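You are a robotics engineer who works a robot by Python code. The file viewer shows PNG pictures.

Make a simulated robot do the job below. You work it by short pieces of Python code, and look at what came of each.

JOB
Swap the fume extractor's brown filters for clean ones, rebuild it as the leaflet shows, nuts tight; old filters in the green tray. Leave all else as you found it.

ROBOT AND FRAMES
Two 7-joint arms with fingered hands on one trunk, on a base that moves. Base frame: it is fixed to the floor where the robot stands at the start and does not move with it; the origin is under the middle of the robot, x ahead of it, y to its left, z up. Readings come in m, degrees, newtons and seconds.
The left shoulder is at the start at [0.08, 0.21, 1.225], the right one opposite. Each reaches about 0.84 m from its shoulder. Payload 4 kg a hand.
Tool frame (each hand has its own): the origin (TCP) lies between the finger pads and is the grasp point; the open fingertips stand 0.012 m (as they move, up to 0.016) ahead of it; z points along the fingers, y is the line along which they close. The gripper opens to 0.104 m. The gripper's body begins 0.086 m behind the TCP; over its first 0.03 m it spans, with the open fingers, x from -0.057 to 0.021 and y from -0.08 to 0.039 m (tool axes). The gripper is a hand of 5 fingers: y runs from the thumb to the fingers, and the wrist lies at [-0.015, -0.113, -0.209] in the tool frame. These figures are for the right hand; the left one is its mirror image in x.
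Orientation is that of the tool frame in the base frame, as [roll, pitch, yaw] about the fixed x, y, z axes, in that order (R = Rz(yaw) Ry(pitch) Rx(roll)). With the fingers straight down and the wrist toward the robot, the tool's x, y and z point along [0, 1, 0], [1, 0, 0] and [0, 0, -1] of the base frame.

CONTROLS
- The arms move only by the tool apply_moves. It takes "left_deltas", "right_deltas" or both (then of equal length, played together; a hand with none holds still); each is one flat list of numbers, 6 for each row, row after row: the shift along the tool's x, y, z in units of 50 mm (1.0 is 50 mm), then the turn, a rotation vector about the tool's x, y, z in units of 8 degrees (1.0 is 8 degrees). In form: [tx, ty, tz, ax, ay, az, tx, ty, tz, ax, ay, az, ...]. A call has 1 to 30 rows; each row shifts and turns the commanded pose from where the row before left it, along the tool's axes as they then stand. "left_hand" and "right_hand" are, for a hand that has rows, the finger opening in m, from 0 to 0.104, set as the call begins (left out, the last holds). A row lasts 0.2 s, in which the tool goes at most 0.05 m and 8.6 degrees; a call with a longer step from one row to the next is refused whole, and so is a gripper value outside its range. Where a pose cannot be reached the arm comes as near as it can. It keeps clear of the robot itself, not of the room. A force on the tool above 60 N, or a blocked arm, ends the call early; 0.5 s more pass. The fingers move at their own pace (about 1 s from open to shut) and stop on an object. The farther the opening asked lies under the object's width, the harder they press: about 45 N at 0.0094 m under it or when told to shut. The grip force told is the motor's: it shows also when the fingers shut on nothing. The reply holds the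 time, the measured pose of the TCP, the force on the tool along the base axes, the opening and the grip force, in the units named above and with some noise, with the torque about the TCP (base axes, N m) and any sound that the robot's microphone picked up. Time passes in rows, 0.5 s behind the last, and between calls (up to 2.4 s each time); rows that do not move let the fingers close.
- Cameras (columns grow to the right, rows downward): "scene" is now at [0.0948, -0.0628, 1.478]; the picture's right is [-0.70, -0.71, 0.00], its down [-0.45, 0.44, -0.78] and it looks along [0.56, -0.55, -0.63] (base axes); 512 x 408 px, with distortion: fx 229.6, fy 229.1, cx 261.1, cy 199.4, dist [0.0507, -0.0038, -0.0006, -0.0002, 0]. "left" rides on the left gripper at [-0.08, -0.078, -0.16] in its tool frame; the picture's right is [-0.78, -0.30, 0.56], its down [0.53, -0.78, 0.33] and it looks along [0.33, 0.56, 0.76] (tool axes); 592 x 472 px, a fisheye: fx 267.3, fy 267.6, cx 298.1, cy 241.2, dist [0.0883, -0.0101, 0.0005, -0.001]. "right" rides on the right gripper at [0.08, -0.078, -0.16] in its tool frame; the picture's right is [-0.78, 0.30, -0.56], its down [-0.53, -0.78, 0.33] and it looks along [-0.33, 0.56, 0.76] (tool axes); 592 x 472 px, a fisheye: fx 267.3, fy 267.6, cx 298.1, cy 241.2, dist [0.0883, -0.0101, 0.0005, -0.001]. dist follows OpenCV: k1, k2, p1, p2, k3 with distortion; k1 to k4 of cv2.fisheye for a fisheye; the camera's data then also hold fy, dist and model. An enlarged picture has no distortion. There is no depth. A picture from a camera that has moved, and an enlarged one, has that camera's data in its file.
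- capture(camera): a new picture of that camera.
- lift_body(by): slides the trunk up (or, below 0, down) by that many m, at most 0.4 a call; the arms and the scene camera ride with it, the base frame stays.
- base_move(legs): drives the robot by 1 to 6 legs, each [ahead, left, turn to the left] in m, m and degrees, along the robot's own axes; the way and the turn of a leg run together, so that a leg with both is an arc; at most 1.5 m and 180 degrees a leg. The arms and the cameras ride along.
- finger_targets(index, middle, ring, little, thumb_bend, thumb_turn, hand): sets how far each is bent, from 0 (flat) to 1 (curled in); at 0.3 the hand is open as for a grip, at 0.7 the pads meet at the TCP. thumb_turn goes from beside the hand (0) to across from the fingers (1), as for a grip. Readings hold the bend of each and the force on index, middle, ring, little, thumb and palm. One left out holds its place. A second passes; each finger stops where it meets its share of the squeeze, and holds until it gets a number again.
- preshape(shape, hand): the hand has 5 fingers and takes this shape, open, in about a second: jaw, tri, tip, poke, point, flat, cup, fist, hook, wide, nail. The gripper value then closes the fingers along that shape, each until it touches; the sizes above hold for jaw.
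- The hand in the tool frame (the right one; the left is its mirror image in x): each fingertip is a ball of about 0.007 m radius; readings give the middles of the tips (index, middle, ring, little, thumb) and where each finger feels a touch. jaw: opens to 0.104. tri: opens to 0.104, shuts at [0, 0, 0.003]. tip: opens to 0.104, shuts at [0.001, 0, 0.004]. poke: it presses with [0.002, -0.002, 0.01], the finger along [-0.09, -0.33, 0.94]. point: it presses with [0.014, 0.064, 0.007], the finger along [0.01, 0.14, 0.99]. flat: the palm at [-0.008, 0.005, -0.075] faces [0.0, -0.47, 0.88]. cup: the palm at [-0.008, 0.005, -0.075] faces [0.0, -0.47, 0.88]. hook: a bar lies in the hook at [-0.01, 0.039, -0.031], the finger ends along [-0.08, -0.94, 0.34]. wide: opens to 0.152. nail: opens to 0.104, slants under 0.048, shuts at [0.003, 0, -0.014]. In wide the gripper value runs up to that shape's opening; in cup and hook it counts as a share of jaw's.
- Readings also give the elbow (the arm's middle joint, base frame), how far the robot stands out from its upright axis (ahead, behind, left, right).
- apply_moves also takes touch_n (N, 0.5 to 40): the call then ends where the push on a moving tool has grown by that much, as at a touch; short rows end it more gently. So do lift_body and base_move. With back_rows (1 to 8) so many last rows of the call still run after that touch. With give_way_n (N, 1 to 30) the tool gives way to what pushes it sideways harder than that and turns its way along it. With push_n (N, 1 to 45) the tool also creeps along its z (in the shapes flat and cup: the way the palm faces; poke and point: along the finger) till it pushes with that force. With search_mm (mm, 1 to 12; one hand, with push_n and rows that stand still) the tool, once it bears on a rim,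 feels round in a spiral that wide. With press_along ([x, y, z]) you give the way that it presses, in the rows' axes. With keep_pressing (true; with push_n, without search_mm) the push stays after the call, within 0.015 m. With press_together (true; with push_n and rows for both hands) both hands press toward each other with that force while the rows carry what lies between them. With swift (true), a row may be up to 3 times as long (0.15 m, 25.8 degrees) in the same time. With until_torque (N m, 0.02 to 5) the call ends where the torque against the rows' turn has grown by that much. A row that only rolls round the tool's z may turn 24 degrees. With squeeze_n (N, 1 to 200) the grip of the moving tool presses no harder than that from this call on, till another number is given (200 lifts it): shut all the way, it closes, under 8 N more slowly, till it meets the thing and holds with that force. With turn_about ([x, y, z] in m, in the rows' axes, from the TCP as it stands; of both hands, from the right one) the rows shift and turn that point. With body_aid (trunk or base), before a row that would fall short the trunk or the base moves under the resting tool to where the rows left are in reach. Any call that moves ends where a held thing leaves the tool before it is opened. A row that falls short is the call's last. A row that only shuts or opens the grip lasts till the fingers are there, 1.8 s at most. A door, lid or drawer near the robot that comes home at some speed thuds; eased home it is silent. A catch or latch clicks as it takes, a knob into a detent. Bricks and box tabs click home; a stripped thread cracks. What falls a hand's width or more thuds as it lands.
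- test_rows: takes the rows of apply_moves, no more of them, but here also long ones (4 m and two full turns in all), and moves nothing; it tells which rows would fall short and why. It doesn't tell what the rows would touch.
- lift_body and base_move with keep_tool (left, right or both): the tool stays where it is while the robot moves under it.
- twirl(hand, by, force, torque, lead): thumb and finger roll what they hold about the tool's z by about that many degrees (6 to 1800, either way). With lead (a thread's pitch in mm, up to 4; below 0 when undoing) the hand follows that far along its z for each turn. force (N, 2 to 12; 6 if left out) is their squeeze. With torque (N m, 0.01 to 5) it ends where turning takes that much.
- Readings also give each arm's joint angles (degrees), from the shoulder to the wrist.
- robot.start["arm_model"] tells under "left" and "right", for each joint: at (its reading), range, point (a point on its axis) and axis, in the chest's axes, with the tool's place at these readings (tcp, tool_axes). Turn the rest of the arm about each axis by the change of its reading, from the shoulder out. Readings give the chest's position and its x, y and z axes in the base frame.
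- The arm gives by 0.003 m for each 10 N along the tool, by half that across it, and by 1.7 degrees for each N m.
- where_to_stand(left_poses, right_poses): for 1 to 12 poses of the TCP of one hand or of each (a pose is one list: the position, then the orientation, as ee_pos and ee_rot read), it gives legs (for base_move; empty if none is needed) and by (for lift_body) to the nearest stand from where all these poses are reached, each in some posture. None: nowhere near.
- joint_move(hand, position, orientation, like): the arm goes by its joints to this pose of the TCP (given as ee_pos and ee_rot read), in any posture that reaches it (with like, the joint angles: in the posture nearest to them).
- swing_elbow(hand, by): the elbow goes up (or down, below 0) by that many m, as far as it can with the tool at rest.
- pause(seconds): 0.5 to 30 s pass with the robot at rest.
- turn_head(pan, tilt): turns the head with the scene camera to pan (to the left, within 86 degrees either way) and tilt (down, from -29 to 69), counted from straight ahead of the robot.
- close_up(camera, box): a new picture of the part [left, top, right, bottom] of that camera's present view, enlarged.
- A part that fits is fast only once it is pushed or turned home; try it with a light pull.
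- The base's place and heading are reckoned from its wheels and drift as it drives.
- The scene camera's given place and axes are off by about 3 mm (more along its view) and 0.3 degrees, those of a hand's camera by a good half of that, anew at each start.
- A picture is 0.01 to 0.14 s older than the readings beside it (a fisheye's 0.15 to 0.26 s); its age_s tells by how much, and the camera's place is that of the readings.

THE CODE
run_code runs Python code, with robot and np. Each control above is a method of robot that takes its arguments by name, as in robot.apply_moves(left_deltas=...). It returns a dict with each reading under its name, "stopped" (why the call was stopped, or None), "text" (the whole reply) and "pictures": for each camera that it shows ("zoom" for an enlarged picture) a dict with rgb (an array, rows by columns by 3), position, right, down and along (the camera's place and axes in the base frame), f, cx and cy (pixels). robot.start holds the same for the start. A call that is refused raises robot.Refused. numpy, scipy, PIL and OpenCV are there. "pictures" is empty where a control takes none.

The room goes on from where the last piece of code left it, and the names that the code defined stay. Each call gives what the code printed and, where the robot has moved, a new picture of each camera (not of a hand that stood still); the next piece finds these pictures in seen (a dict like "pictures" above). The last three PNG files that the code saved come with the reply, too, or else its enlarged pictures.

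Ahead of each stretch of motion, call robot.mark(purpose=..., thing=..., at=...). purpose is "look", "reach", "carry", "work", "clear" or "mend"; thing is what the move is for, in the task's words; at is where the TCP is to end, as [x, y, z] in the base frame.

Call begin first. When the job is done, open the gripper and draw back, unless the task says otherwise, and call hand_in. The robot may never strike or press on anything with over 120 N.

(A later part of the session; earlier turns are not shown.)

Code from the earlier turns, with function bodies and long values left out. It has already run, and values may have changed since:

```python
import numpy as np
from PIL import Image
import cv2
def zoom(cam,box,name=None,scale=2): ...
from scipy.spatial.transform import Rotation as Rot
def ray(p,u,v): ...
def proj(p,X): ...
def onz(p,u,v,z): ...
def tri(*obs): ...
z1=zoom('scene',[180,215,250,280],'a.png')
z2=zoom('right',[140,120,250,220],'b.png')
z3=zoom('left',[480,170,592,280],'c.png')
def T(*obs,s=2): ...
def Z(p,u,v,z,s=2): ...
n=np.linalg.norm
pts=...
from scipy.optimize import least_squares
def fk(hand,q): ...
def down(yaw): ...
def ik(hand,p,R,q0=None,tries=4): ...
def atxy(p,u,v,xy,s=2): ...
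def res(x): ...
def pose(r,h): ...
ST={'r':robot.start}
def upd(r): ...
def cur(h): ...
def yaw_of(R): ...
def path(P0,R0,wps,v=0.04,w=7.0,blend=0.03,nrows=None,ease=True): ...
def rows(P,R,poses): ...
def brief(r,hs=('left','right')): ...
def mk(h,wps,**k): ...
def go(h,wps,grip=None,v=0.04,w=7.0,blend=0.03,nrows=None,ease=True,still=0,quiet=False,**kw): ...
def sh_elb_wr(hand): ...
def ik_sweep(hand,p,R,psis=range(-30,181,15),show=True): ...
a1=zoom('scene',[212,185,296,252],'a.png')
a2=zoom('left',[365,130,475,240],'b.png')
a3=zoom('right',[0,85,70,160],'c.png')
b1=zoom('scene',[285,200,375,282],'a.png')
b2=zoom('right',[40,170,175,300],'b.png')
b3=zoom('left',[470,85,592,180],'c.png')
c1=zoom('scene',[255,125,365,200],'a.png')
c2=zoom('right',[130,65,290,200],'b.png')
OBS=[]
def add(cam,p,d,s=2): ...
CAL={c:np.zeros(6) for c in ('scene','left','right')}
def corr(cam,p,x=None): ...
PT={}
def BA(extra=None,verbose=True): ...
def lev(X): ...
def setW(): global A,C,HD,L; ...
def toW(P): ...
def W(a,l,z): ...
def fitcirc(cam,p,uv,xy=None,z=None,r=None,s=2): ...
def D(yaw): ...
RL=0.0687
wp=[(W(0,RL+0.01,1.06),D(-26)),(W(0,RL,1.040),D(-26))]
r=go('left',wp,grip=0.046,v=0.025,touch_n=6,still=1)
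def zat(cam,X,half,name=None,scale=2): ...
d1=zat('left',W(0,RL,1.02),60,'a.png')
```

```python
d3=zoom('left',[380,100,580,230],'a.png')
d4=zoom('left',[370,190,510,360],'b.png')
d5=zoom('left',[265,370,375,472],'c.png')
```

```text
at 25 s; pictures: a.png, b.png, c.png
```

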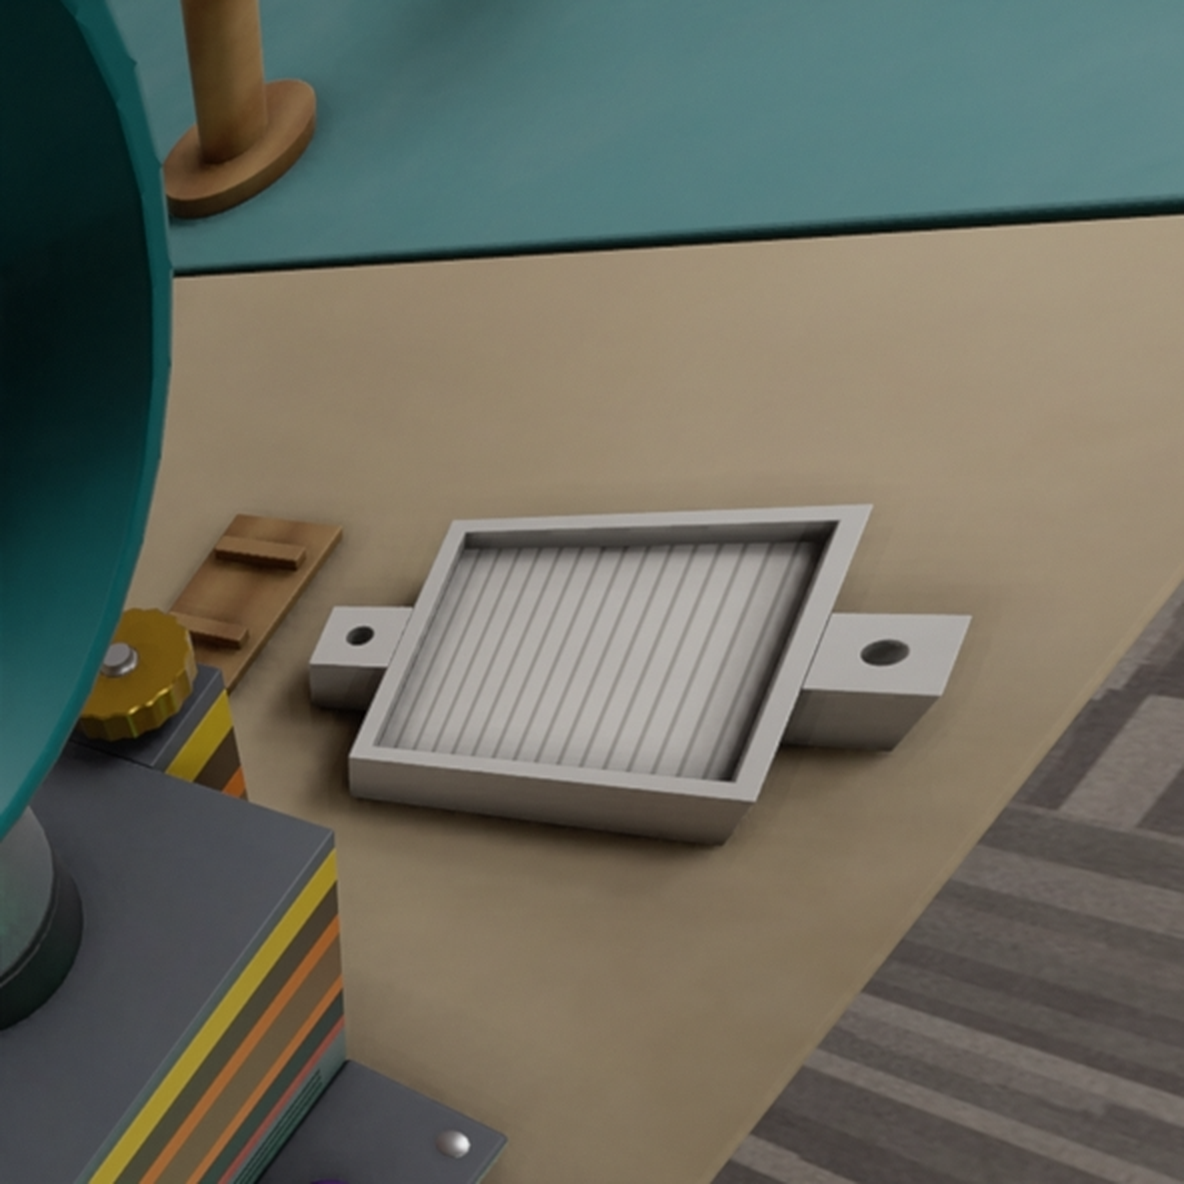

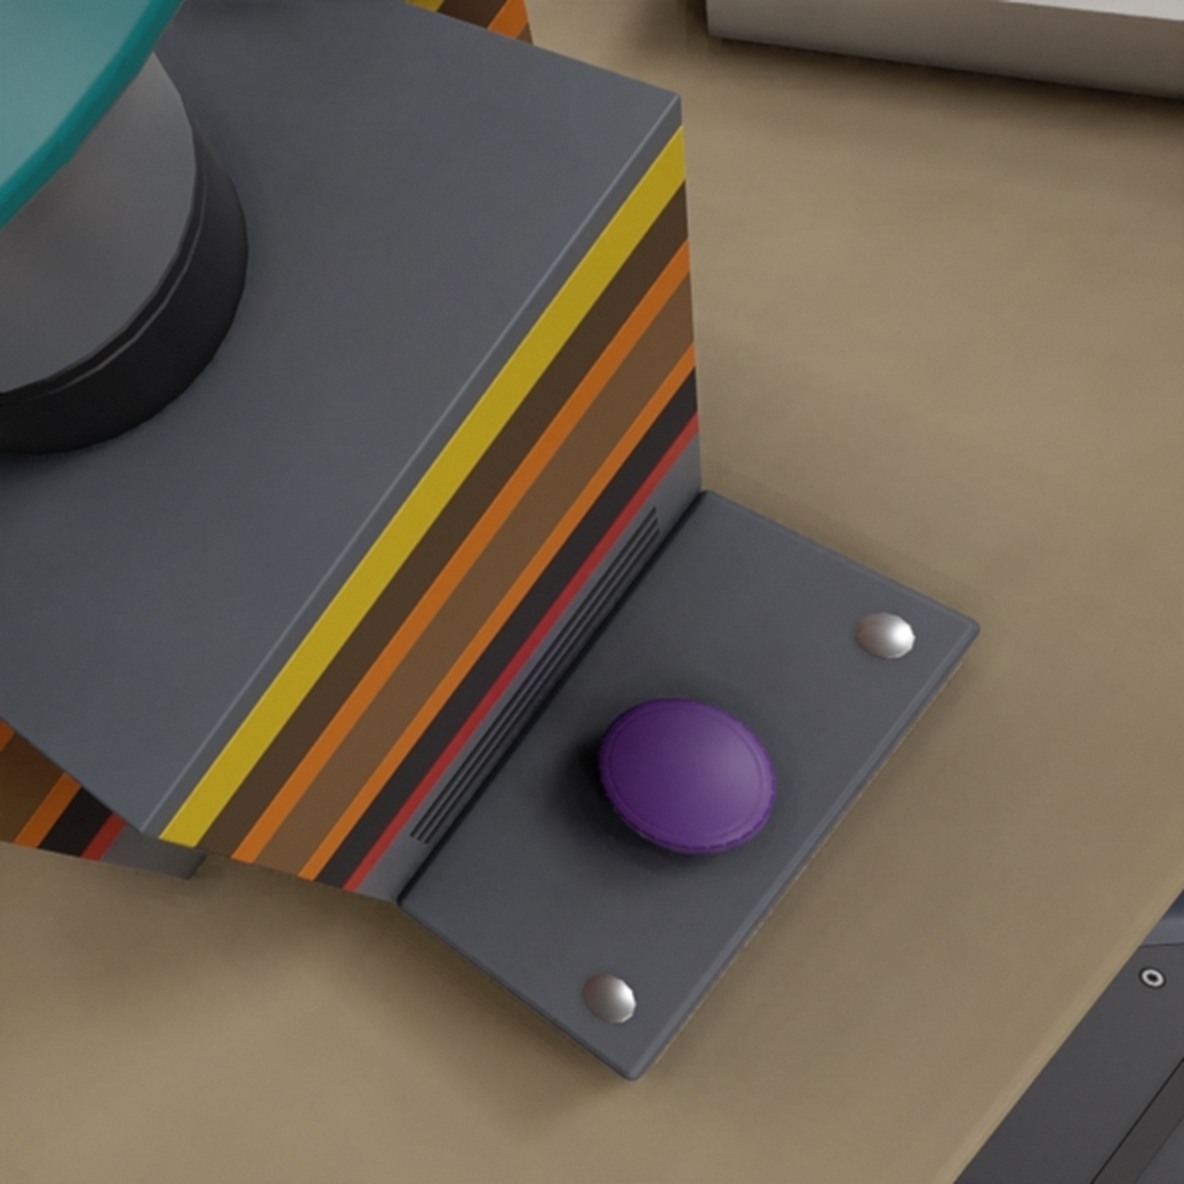

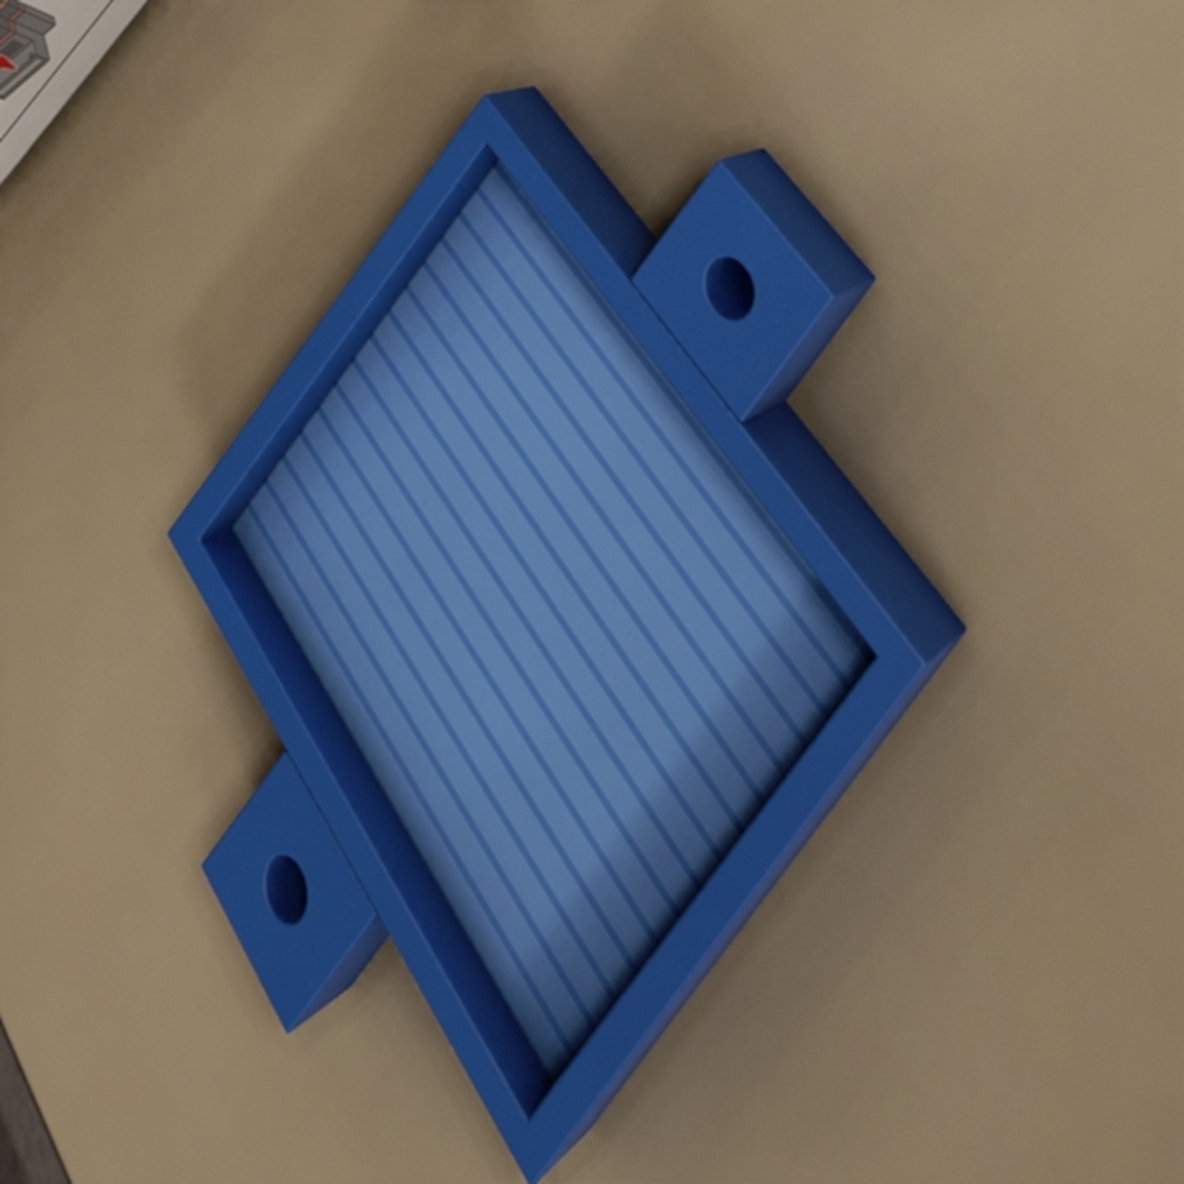

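```python
d6=zoom('scene',[132,228,204,286],'a.png')
d7=zoom('scene',[218,225,292,284],'b.png')
```

```text
at 25 s; pictures: a.png, b.png
```

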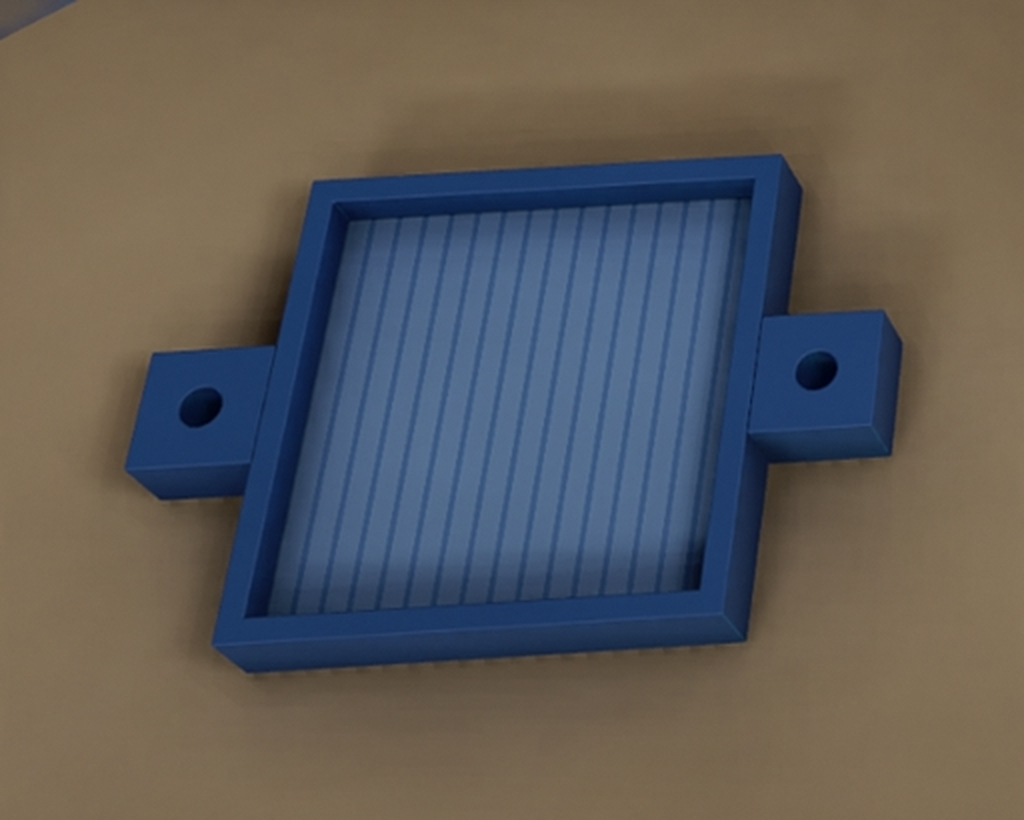

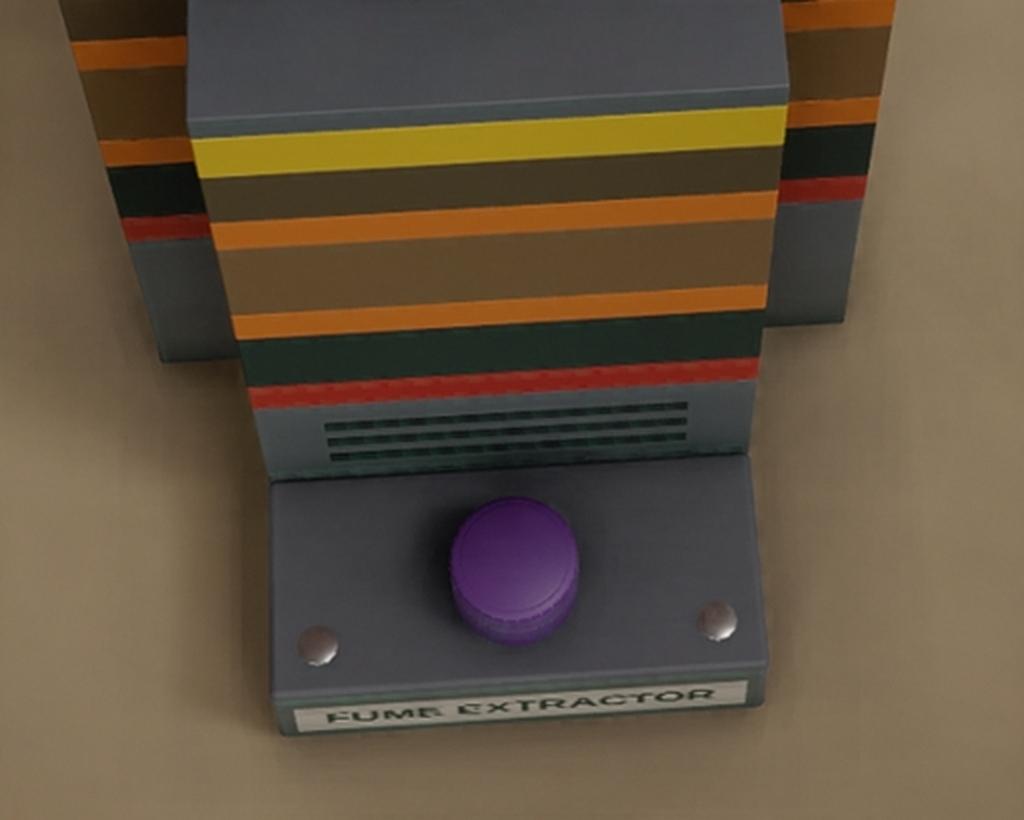

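```python
add('left',d1,dict(rodL=(552,553)))
add('left',d3,dict(rodR=(117,656),whB=(360,635),whF=(885,652),wBR=(453,520),wFR=(872,504),wFL=(756,801),wBL=(349,758),wFLb=(724,844),lidFR=(333,830),wdFR=(343,527),wdBR=(238,514),scR=(453,1144)))
add('left',d4,dict(lidFR=(679,96),lidFL=(144,831),yFLt=(161,837),yFLb=(194,847),o2FLt=(232,857),o2FLb=(250,862),o1FLt=(297,876),o1FLb=(314,880),redFLt=(344,888),scR=(886,636),scL=(609,999),yFRt=(682,127),yFRb=(686,182)))
add('left',d5,dict(bhR=(730,288),bhL=(286,890),bBR=(485,96),bBL=(168,535),bFR=(923,663),bFRb=(966,629),bBRb=(535,87)))
add('scene',d6,dict(bhR=(816,370),bhL=(200,407),bBR=(782,154),bBL=(313,181),bFR=(724,614),bFRb=(746,640),bBRb=(803,188)))
add('scene',d7,dict(scL=(318,646),scR=(716,621),o1FLt=(232,316),o1FLb=(238,340),redFLt=(248,388)))
def lev2(X): return np.r_[lev(X),[(X[a][2]-X[b][2])/0.0004 for a,b in [('bFRb','wFLb'),('bBRb','wFLb'),('bhL','bhR'),('scL','scR')]]]
BA(lev2); setW(); print(C,HD)
for k in PT:
    if not k.startswith('s0'): print(k,toW(PT[k]))
P,R=cur('left'); tips=P+np.array(ST['r']['left_fingertips'])@R.T
print(proj(corr('left',d1),tips[[0,4]])*2+.5, proj(d1,tips[[0,4]])*2+.5)
print('rod in tool',R.T@(PT['rodL']-P))
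```

```text
scene [2.2791 0.0029 0.2945] [ 0.2372 -0.0318 -0.2489]
left [ 0.4886 -0.1602 -2.4811] [-0.1524  0.0644 -0.1051]
right [ 0.4116 -0.5931 -0.818 ] [0.0208 0.1087 0.0083]
rms mm 0.32471600512564075 worst [('scene', 'trFL', np.float64(1.3)), ('scene', 'trFR', np.float64(1.2)), ('left', 'wFLb', np.float64(1.2)), ('scene', 'earRF', np.float64(1.0))]
[ 0.5485 -0.5839] -18.628317541795195
earLF [-0.0143  0.0823  1.0065]
earRF [-0.0145 -0.082   1.0073]
earRb [-0.0129 -0.0824  0.7997]
lidFL [-0.055   0.0539  1.006 ]
lidFR [-0.054  -0.0549  1.0062]
o2FLb [-0.0547  0.0542  0.9497]
o2FLt [-0.0548  0.0542  0.9616]
o2FRb [-0.0547 -0.055   0.9507]
o2FRt [-0.0543 -0.0549  0.9626]
r1B [ 0.1205 -0.2116  0.815 ]
r1F [ 0.0817 -0.2115  0.8143]
r2B [ 0.1207 -0.2557  0.8146]
r2F [ 0.0824 -0.2554  0.8134]
rodL [-0.      0.0688  1.0248]
rodR [-0.     -0.0688  1.0249]
trBL [ 0.468  -0.0837  0.8299]
trBR [ 0.47   -0.4079  0.8298]
trFL [ 0.2802 -0.0849  0.8276]
trFR [ 0.2832 -0.4086  0.8285]
wBL [ 0.0061 -0.1611  0.8303]
wBR [ 0.0282 -0.268   0.8311]
wFL [-0.1011 -0.1837  0.8312]
wFLb [-0.1009 -0.1846  0.7997]
wFR [-0.0781 -0.2909  0.8304]
wdBL [ 0.1261 -0.1885  0.8061]
wdBR [ 0.1261 -0.278   0.8063]
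wdFL [ 0.0764 -0.1893  0.8056]
wdFR [ 0.0774 -0.278   0.8061]
whB [ 0.031  -0.2116  0.8315]
whF [-0.1036 -0.2399  0.8316]
yFLb [-0.0548  0.0541  0.9814]
yFLt [-0.0551  0.0541  0.9984]
yFRb [-0.0545 -0.0547  0.9823]
yFRt [-0.0544 -0.0547  0.9986]
bBL [0.0288 0.3292 0.8188]
bBR [0.0294 0.2197 0.8193]
bBRb [0.0296 0.2198 0.7997]
bFR [-0.0792  0.2195  0.8181]
bFRb [-0.0794  0.2192  0.7997]
bhL [-0.0256  0.3434  0.8185]
bhR [-0.0247  0.2055  0.8185]
o1FLb [-0.0552  0.054   0.9067]
o1FLt [-0.055   0.0542  0.9184]
redFLt [-0.0554  0.054   0.8815]
scL [-0.0942  0.0433  0.8292]
scR [-0.0937 -0.0445  0.8293]
[[392.9654 220.9431]
 [609.6219 897.5938]] [[401.3545 227.598 ]
 [623.5386 914.1426]]
rod in tool [0.0009 0.     0.0146]
at 25 s; pictures: none, as the robot has not moved
```

```python
RL=0.0688; ZN=1.0208
r=go('left',[(W(0,RL,ZN),D(-26))],v=0.008,touch_n=5)
robot.mark(purpose='work',thing='left nut',at=list(W(0,RL,ZN)))
r=upd(robot.apply_moves(left_deltas=[0]*18,left_hand=0.0,squeeze_n=30)); brief(r,('left',)); print(r['left_fingertips'])
for i in range(2):
    r=upd(robot.apply_moves(left_deltas=[0,0,0,0,0,-0.5]*2,until_torque=1.2)); brief(r,('left',))
e1=zat('left',W(0,RL,1.02),45,'a.png')
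```

```text
t 26.9 stopped: None
  left pos [ 0.5716 -0.5206  1.0215] ('W', array([0.0017, 0.0674, 1.0215])) rot [179.8, 0.2, 45.3] F [0.1, 0.8, -0.2] T [0.01, 0.02, 0.02] w 0.0446 g 0.0 ff [0.0, 0.0, 0.0, 0.1, 0.0, 0.0] q [42.8, 58.8, -87.9, 118.3, 37.7, -78.0, 42.5]
  note: left joints allow a turn about the tool's z of: [210.0, -50.0]
t 28.6 stopped: None
  left pos [ 0.5708 -0.5191  1.0208] ('W', array([0.0004, 0.0686, 1.0208])) rot [179.8, 0.2, 45.4] F [-0.3, 0.2, 0.1] T [-0.04, -0.06, 0.07] w 0.0208 g 30.2 ff [28.3, 0.0, 0.0, 0.0, 28.7, 0.1] q [42.9, 58.7, -88.0, 118.4, 37.4, -78.0, 42.6]
  note: left joints allow a turn about the tool's z of: [210.0, -50.0]
[[0.0002, 0.0171, 0.004], [0.0082, -0.0024, -0.0534], [0.0252, -0.0077, -0.0611], [0.036, -0.0075, -0.0665], [-0.0015, -0.0186, 0.003]]
t 29.5 stopped: None
  left pos [ 0.5707 -0.5199  1.0215] ('W', array([0.0006, 0.0678, 1.0215])) rot [179.7, 0.3, 53.4] F [-0.6, -1.4, 0.2] T [-0.03, -0.02, 0.02] w 0.0203 g 29.8 ff [27.7, 0.0, 0.1, 0.1, 28.2, 0.0] q [39.9, 57.1, -87.4, 119.0, 31.9, -84.0, 51.6]
  note: left joints allow a turn about the tool's z of: [220.0, -40.0]
t 30.4 stopped: None
  left pos [ 0.5706 -0.5202  1.0216] ('W', array([0.0006, 0.0674, 1.0216])) rot [179.8, 0.5, 61.2] F [-2.6, -1.5, -0.7] T [-0.02, 0.0, -0.03] w 0.0198 g 29.7 ff [27.1, 0.1, 0.0, 0.0, 28.1, 0.0] q [36.4, 55.7, -86.6, 119.0, 27.2, -90.1, 59.6]
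  note: left joints allow a turn about the tool's z of: [230.0, -100.0]
at 30 s; pictures: scene, left, a.png
```

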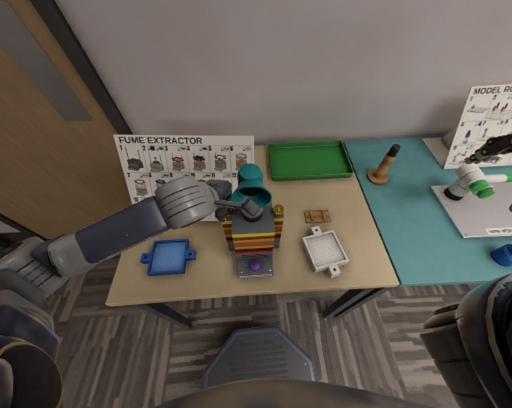

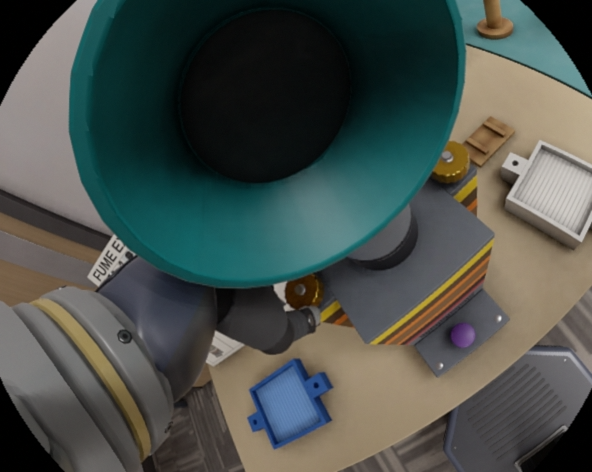

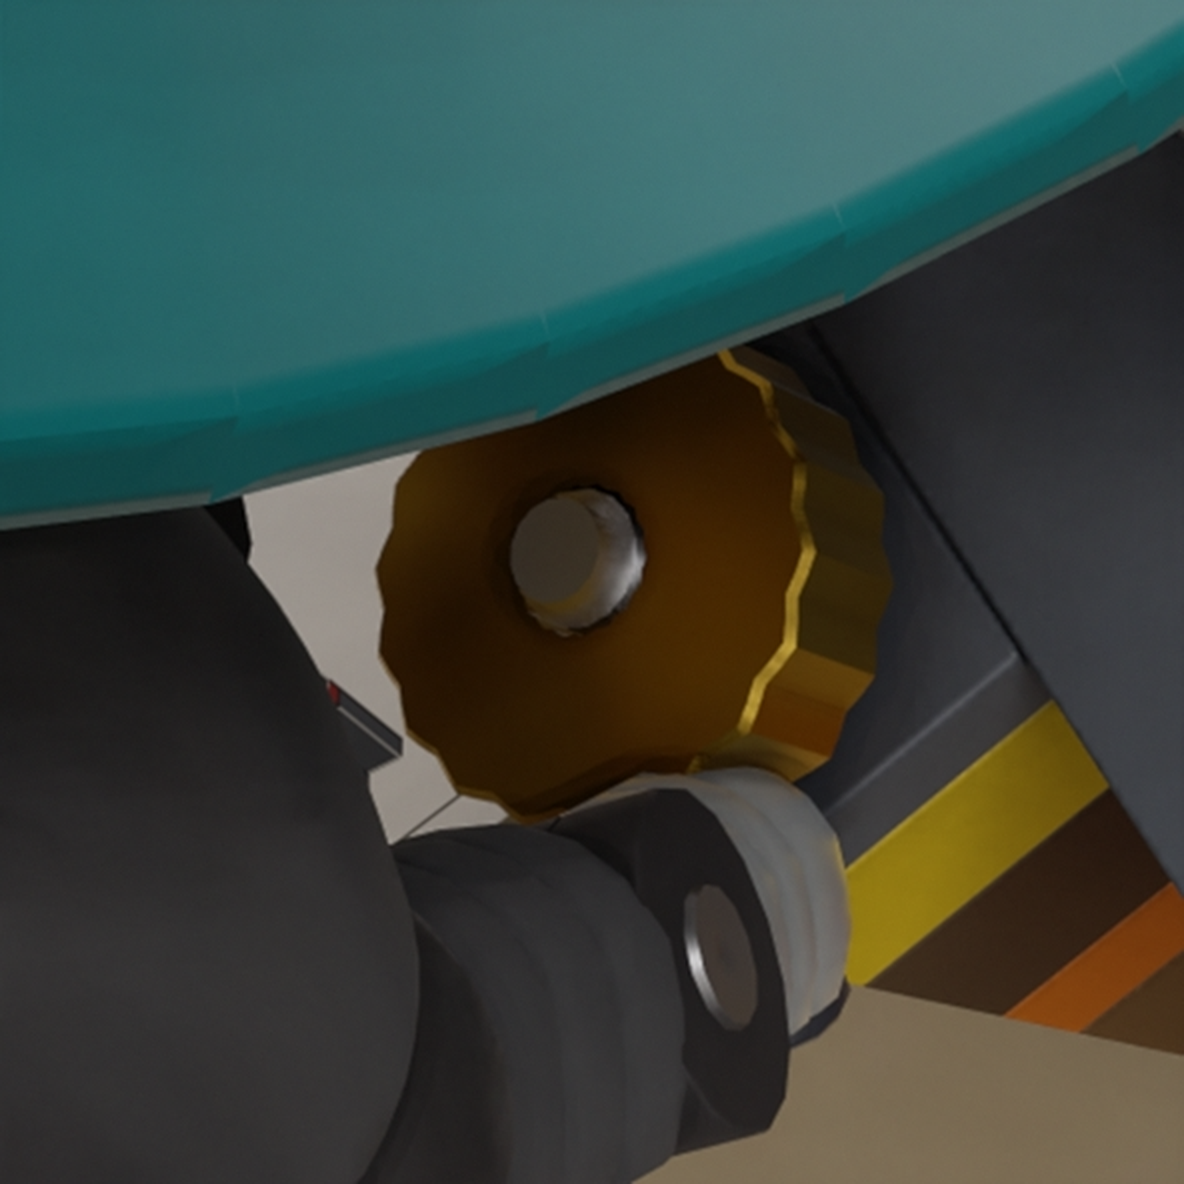

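```python
def ang(cam,p,uv,z,c,s=2):
    q=corr(cam,p); o=[]
    for u,v in uv:
        X=Z(q,u,v,z,s); w=toW(X)[:2]-c; o.append((round(np.degrees(np.arctan2(w[1],w[0]))%20,1),round(n(w)*1000,1)))
    return o
print(ang('left',d1,[(708,461),(725,518),(722,578),(705,641),(672,691),(622,727),(430,543),(427,600)],1.022,[0,RL]))
print(ang('left',e1,[(767,390),(803,463),(812,552),(793,646),(745,733),(376,573),(378,652),(408,730)],1.022,[0,RL]))
def draw(cam,p,X,name,scale=2,rad=None):
    im=np.array(Image.fromarray(p['rgb']).resize((p['rgb'].shape[1]*scale,p['rgb'].shape[0]*scale),Image.LANCZOS))
    q=corr(cam,p)
    for x in np.atleast_2d(X):
        u,v=(proj(q,x)[0]+.5)*scale-.5
        cv2.drawMarker(im,(int(round(u)),int(round(v))),(255,0,255),cv2.MARKER_CROSS,14,1)
        if rad: cv2.circle(im,(int(u),int(v)),int(rad*q['f']*scale/((x-q['position'])@q['along'])),(255,0,255),1)
    Image.fromarray(im).save(name)
P,R=cur('left'); tips=P+np.array(ST['r']['left_fingertips'])@R.T
e2=zat('scene',W(0,RL,1.02),24); draw('scene',e2,tips[[0,4]],'b.png',rad=.007)
draw('left',e1,tips[[0,4]],'a.png',rad=.007)
print([k for k in ST['r'] if 'touch' in k]); print(ST['r']['text'])
```

```text
[(np.float64(9.1), np.float64(14.9)), (np.float64(9.5), np.float64(14.8)), (np.float64(10.7), np.float64(14.6)), (np.float64(10.6), np.float64(14.8)), (np.float64(12.1), np.float64(14.9)), (np.float64(11.7), np.float64(14.8)), (np.float64(10.9), np.float64(14.3)), (np.float64(10.6), np.float64(14.4))]
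[(np.float64(13.5), np.float64(15.4)), (np.float64(14.7), np.float64(15.5)), (np.float64(15.8), np.float64(15.3)), (np.float64(16.3), np.float64(15.1)), (np.float64(15.7), np.float64(14.9)), (np.float64(12.1), np.float64(14.4)), (np.float64(11.1), np.float64(14.3)), (np.float64(12.6), np.float64(14.1))]
['left_touch']
time_s: 30.4
left_ee_pos: [0.5706, -0.5202, 1.0216]
left_ee_rot: [179.8, 0.5, 61.2]
left_contact_force: [-2.6, -1.5, -0.7]
left_ft_torque: [-0.02, 0.0, -0.03]
left_gripper_width: 0.0198
left_grasp_force: 29.7
left_shape: tip
left_bend: [0.61, 1.0, 1.0, 1.0, 0.62, 1.0]
left_finger forces: [27.1, 0.1, 0.0, 0.0, 28.1, 0.0]
left_fingertips: [[-0.0006, 0.0177, 0.0046], [0.01, -0.002, -0.0587], [0.0246, -0.0042, -0.0649], [0.0366, -0.0061, -0.0718], [0.0023, -0.0185, 0.0017]]
left_touch: [[-0.0005, 0.0141, 0.0038], -, -, -, [0.0019, -0.0143, 0.0017]]
left_joint angles: [36.4, 55.7, -86.6, 119.0, 27.2, -90.1, 59.6]
left_elbow: [0.5128, -0.1679, 1.1254]
right_ee_pos: [0.3448, -0.9952, 1.1796]
right_ee_rot: [-179.8, -0.1, 72.8]
right_contact_force: [-0.5, -0.1, 0.1]
right_ft_torque: [-0.01, -0.03, 0.01]
right_gripper_width: 0.1036
right_grasp_force: 0.1
right_shape: jaw
right_bend: [0.3, 0.3, 0.3, 0.3, 0.3, 0.97]
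right_finger forces: [0.1, 0.0, 0.0, 0.1, 0.0, 0.0]
right_fingertips: [[0.0061, 0.0577, 0.0033], [-0.011, 0.058, 0.0044], [-0.0281, 0.059, 0.0002], [-0.0429, 0.0564, -0.0193], [0.0002, -0.0595, 0.0017]]
right_joint angles: [82.5, 58.1, -26.9, 106.7, 65.1, -115.2, -9.4]
right_elbow: [0.1143, -0.9103, 1.1217]
left joints allow a turn about the tool's z of: [230.0, -100.0]
trunk travel left (down, up): [-0.67, 0.17]
robot x, y, heading: [0.1495, -0.4417, -17.1]
stands out: [0.471, 0.27, 0.443, 0.529]
chest position: [0.1511, -0.4473, 1.2954]
chest axes: [[0.9557, -0.2943, -0.0018], [0.2943, 0.9557, 0.0012], [0.0014, -0.0017, 1.0]]
head pan, tilt: [-5.0, 55.0]
at 30 s; pictures: b.png, a.png
```

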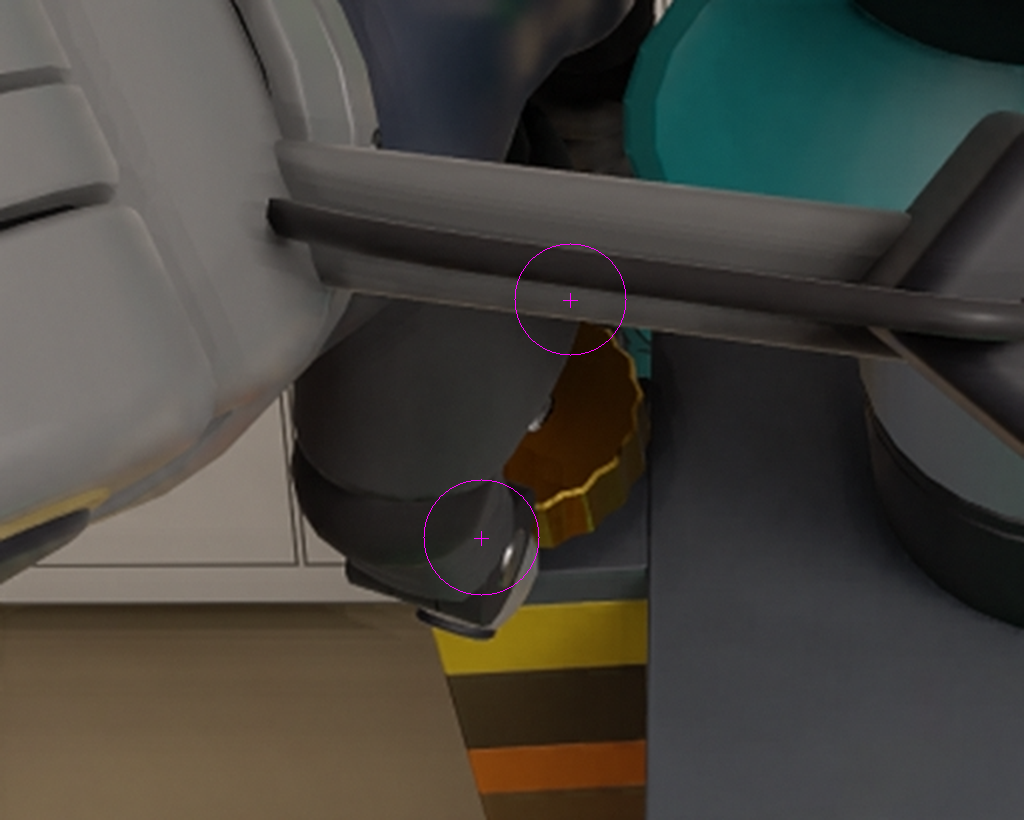

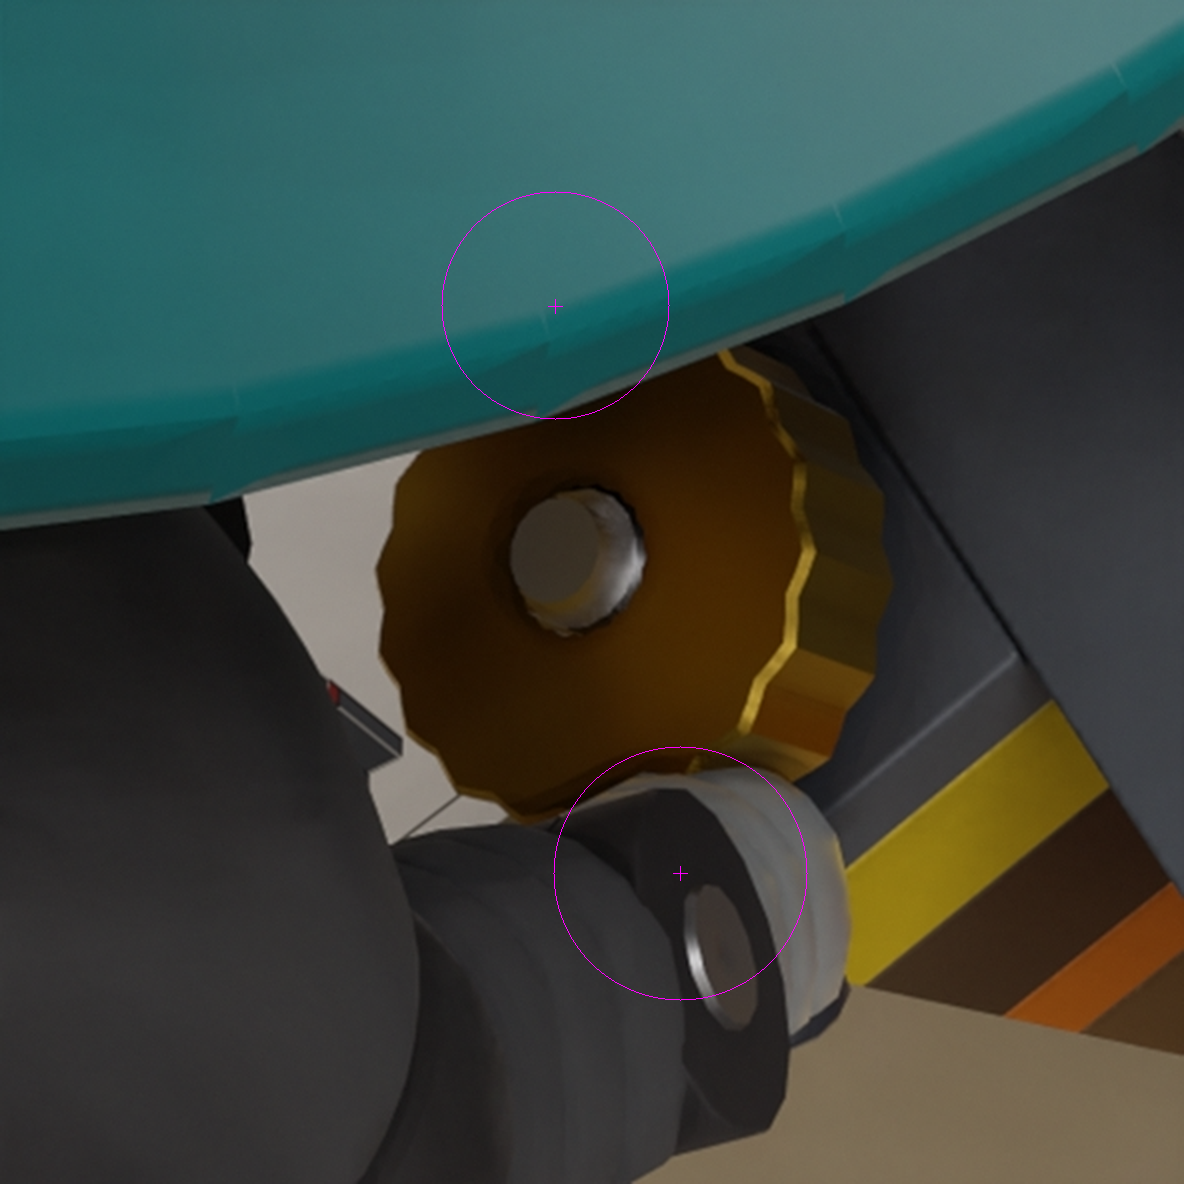

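```python
r=upd(robot.apply_moves(left_deltas=[0]*12+[0,0,0,0,0,.5]*2,left_hand=0.036)); brief(r,('left',))
r=upd(robot.twirl(hand='left',by=-120,force=10,lead=-1.25)); brief(r,('left',)); print(r['left_fingertips'])
e1=zat('left',W(0,RL,1.02),45,'a.png')
```

```text
t 32.3 stopped: None
  left pos [ 0.5719 -0.5197  1.0215] ('W', array([0.0017, 0.0683, 1.0215])) rot [-180.0, 0.1, 53.1] F [-0.5, 0.6, -0.2] T [-0.01, 0.0, -0.02] w 0.0355 g 0.0 ff [0.0, 0.0, 0.1, 0.0, 0.1, 0.0] q [39.5, 57.6, -87.3, 118.8, 32.5, -84.1, 51.5]
  note: left joints allow a turn about the tool's z of: [220.0, -40.0]
t 62.8 stopped: None
  left pos [ 0.5708 -0.5198  1.0225] ('W', array([0.0006, 0.0679, 1.0225])) rot [-179.9, 0.5, 57.6] F [-0.1, -0.4, -0.4] T [-0.01, 0.02, -0.03] w 0.0337 g 0.1 ff [0.0, 0.0, 0.1, 0.0, 0.0, 0.1] q [37.2, 51.8, -83.0, 118.9, 27.3, -90.1, 51.4]
  note: fingers rolled: -120.0 | strokes: 3
[[-0.0001, 0.0245, 0.0035], [0.0079, -0.0038, -0.0479], [0.0254, -0.0061, -0.056], [0.0354, -0.008, -0.0618], [0.0018, -0.0259, 0.0029]]
at 63 s; pictures: scene, left, a.png
```

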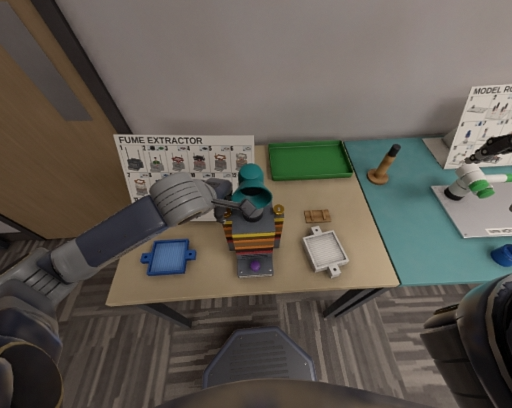

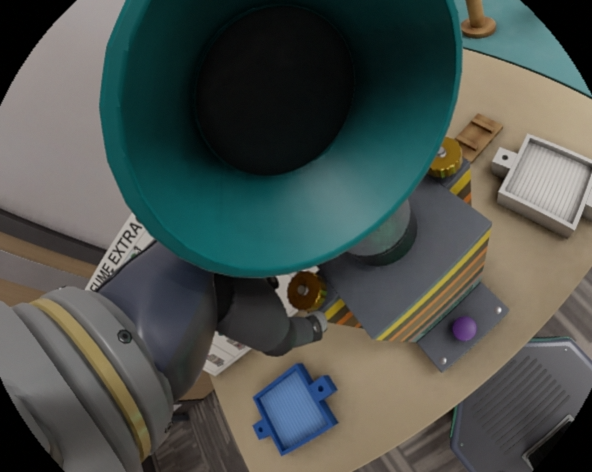

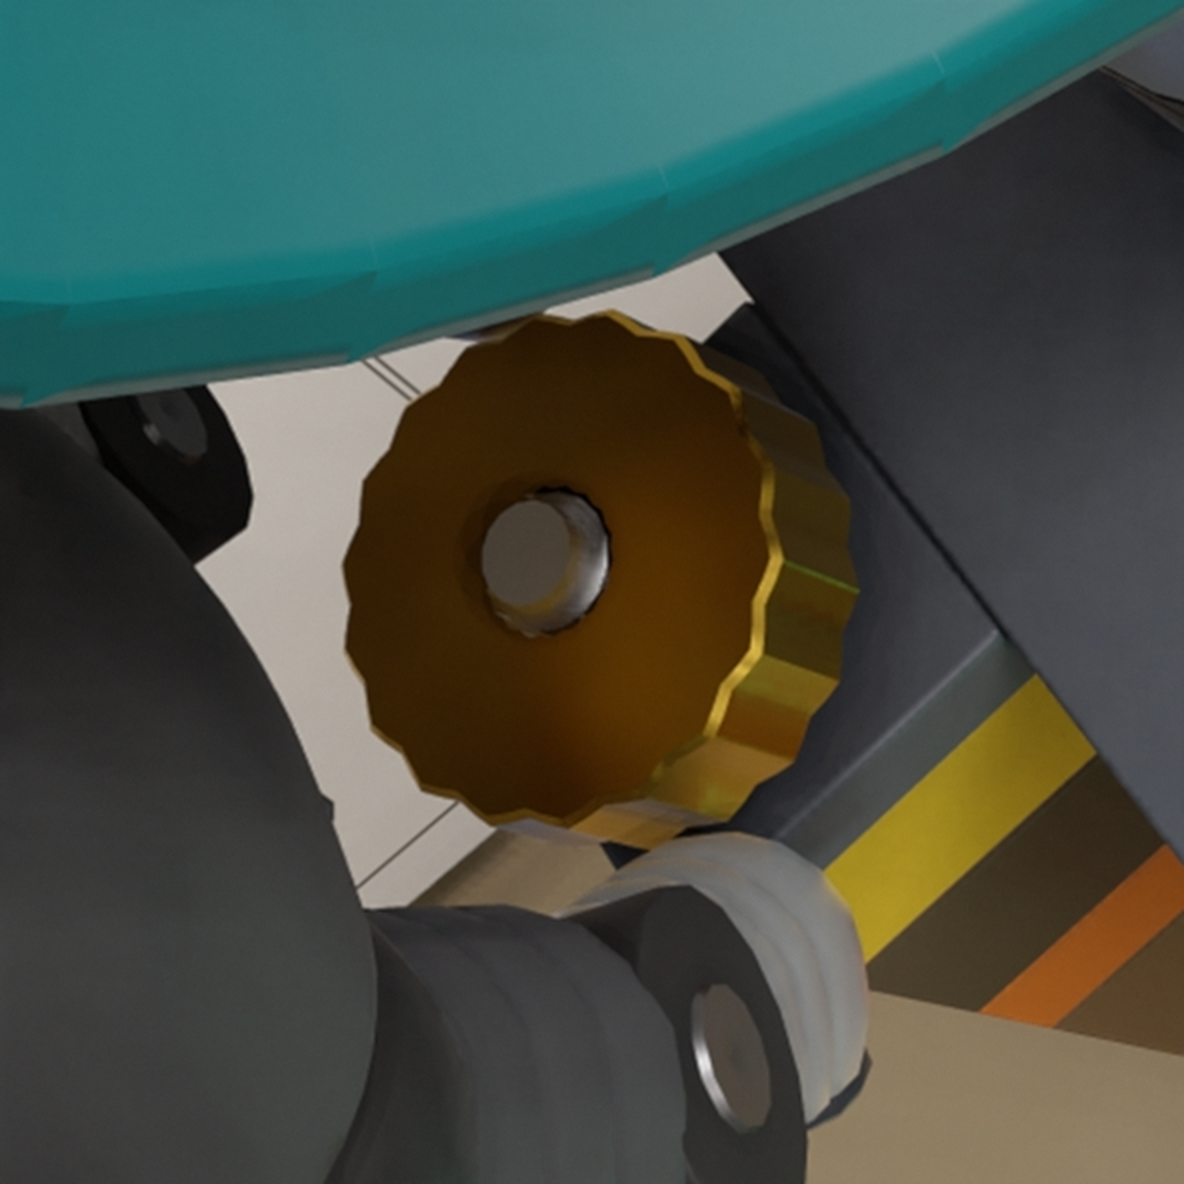

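```python
print(ang('left',e1,[(735,393),(767,468),(779,556),(759,651),(715,735),(655,783),(343,567),(345,646),(371,725),(419,789)],1.022,[0,RL]))
tp=fitcirc('left',e1,[(482,560),(495,518),(530,499),(562,515),(571,548),(560,585),(525,605),(493,592)],z=1.0248); print('tip',tp,toW(tp[0][:3]))
print('nut top',fitcirc('left',e1,[(735,393),(767,468),(779,556),(759,651),(715,735),(655,783),(343,567),(345,646),(371,725),(419,789),(610,311),(688,338),(363,483),(407,404)],xy=tp[0][:2]))
print(ST['r']['text'][-400:])
f2=zoom('scene',[196,157,296,237],'b.png')
```

```text
[(np.float64(11.3), np.float64(14.2)), (np.float64(10.9), np.float64(13.9)), (np.float64(10.0), np.float64(14.1)), (np.float64(8.4), np.float64(14.1)), (np.float64(7.6), np.float64(14.4)), (np.float64(9.6), np.float64(14.1)), (np.float64(9.0), np.float64(15.7)), (np.float64(6.5), np.float64(15.7)), (np.float64(5.8), np.float64(15.5)), (np.float64(5.3), np.float64(15.5))]
tip (array([ 0.5712, -0.5185,  1.0248,  0.003 ]), np.float64(7.819132024992383e-05)) [0.0006 0.0693 1.0248]
nut top (array([ 0.5712, -0.5184,  1.0221,  0.0149]), np.float64(0.00024786184776450296))
2, -26.9, 106.7, 65.1, -115.2, -9.4]
right_elbow: [0.1143, -0.9103, 1.1217]
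trunk travel left (down, up): [-0.67, 0.17]
robot x, y, heading: [0.1495, -0.4417, -17.1]
stands out: [0.474, 0.27, 0.439, 0.529]
chest position: [0.1513, -0.447, 1.2952]
chest axes: [[0.9557, -0.2943, -0.0019], [0.2943, 0.9557, 0.0009], [0.0015, -0.0014, 1.0]]
head pan, tilt: [-5.0, 55.0]
fingers rolled: -120.0
strokes: 3
at 63 s; pictures: b.png
```

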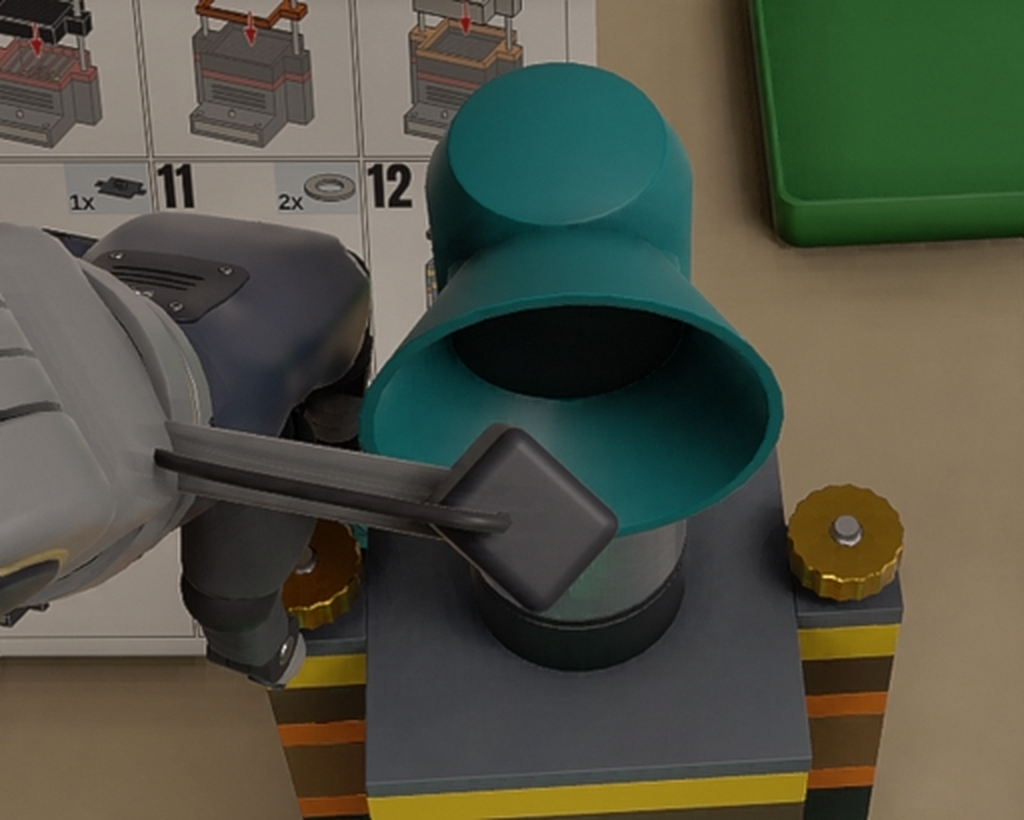

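```python
r=upd(robot.twirl(hand='left',by=-360,force=10,lead=-1.25)); brief(r,('left',)); print(r['left_fingertips'],r['left_elbow'])
e1=zat('left',W(0,RL,1.02),45,'a.png')
```

```text
t 68.2 stopped: it has come off its thread and is still held
  left pos [ 0.5712 -0.5185  1.0223] ('W', array([0.0006, 0.0692, 1.0223])) rot [-179.6, 0.7, 94.0] F [0.5, 0.7, -0.7] T [0.03, -0.01, -0.02] w 0.0231 g 10.3 ff [9.5, 0.1, 0.0, 0.0, 9.3, 0.0] q [19.6, 54.4, -80.3, 112.6, 19.1, -114.8, 89.6]
  note: heard: pop, pop | fingers rolled: -36.0 | strokes: 1 | stopped: it has come off its thread and is still held
[[0.0006, 0.0181, 0.0042], [0.0078, -0.0021, -0.0586], [0.025, -0.0041, -0.0661], [0.0367, -0.0061, -0.0698], [0.0002, -0.0193, 0.0025]] [0.5277, -0.2368, 1.1196]
at 68 s; pictures: scene, left, a.png
```

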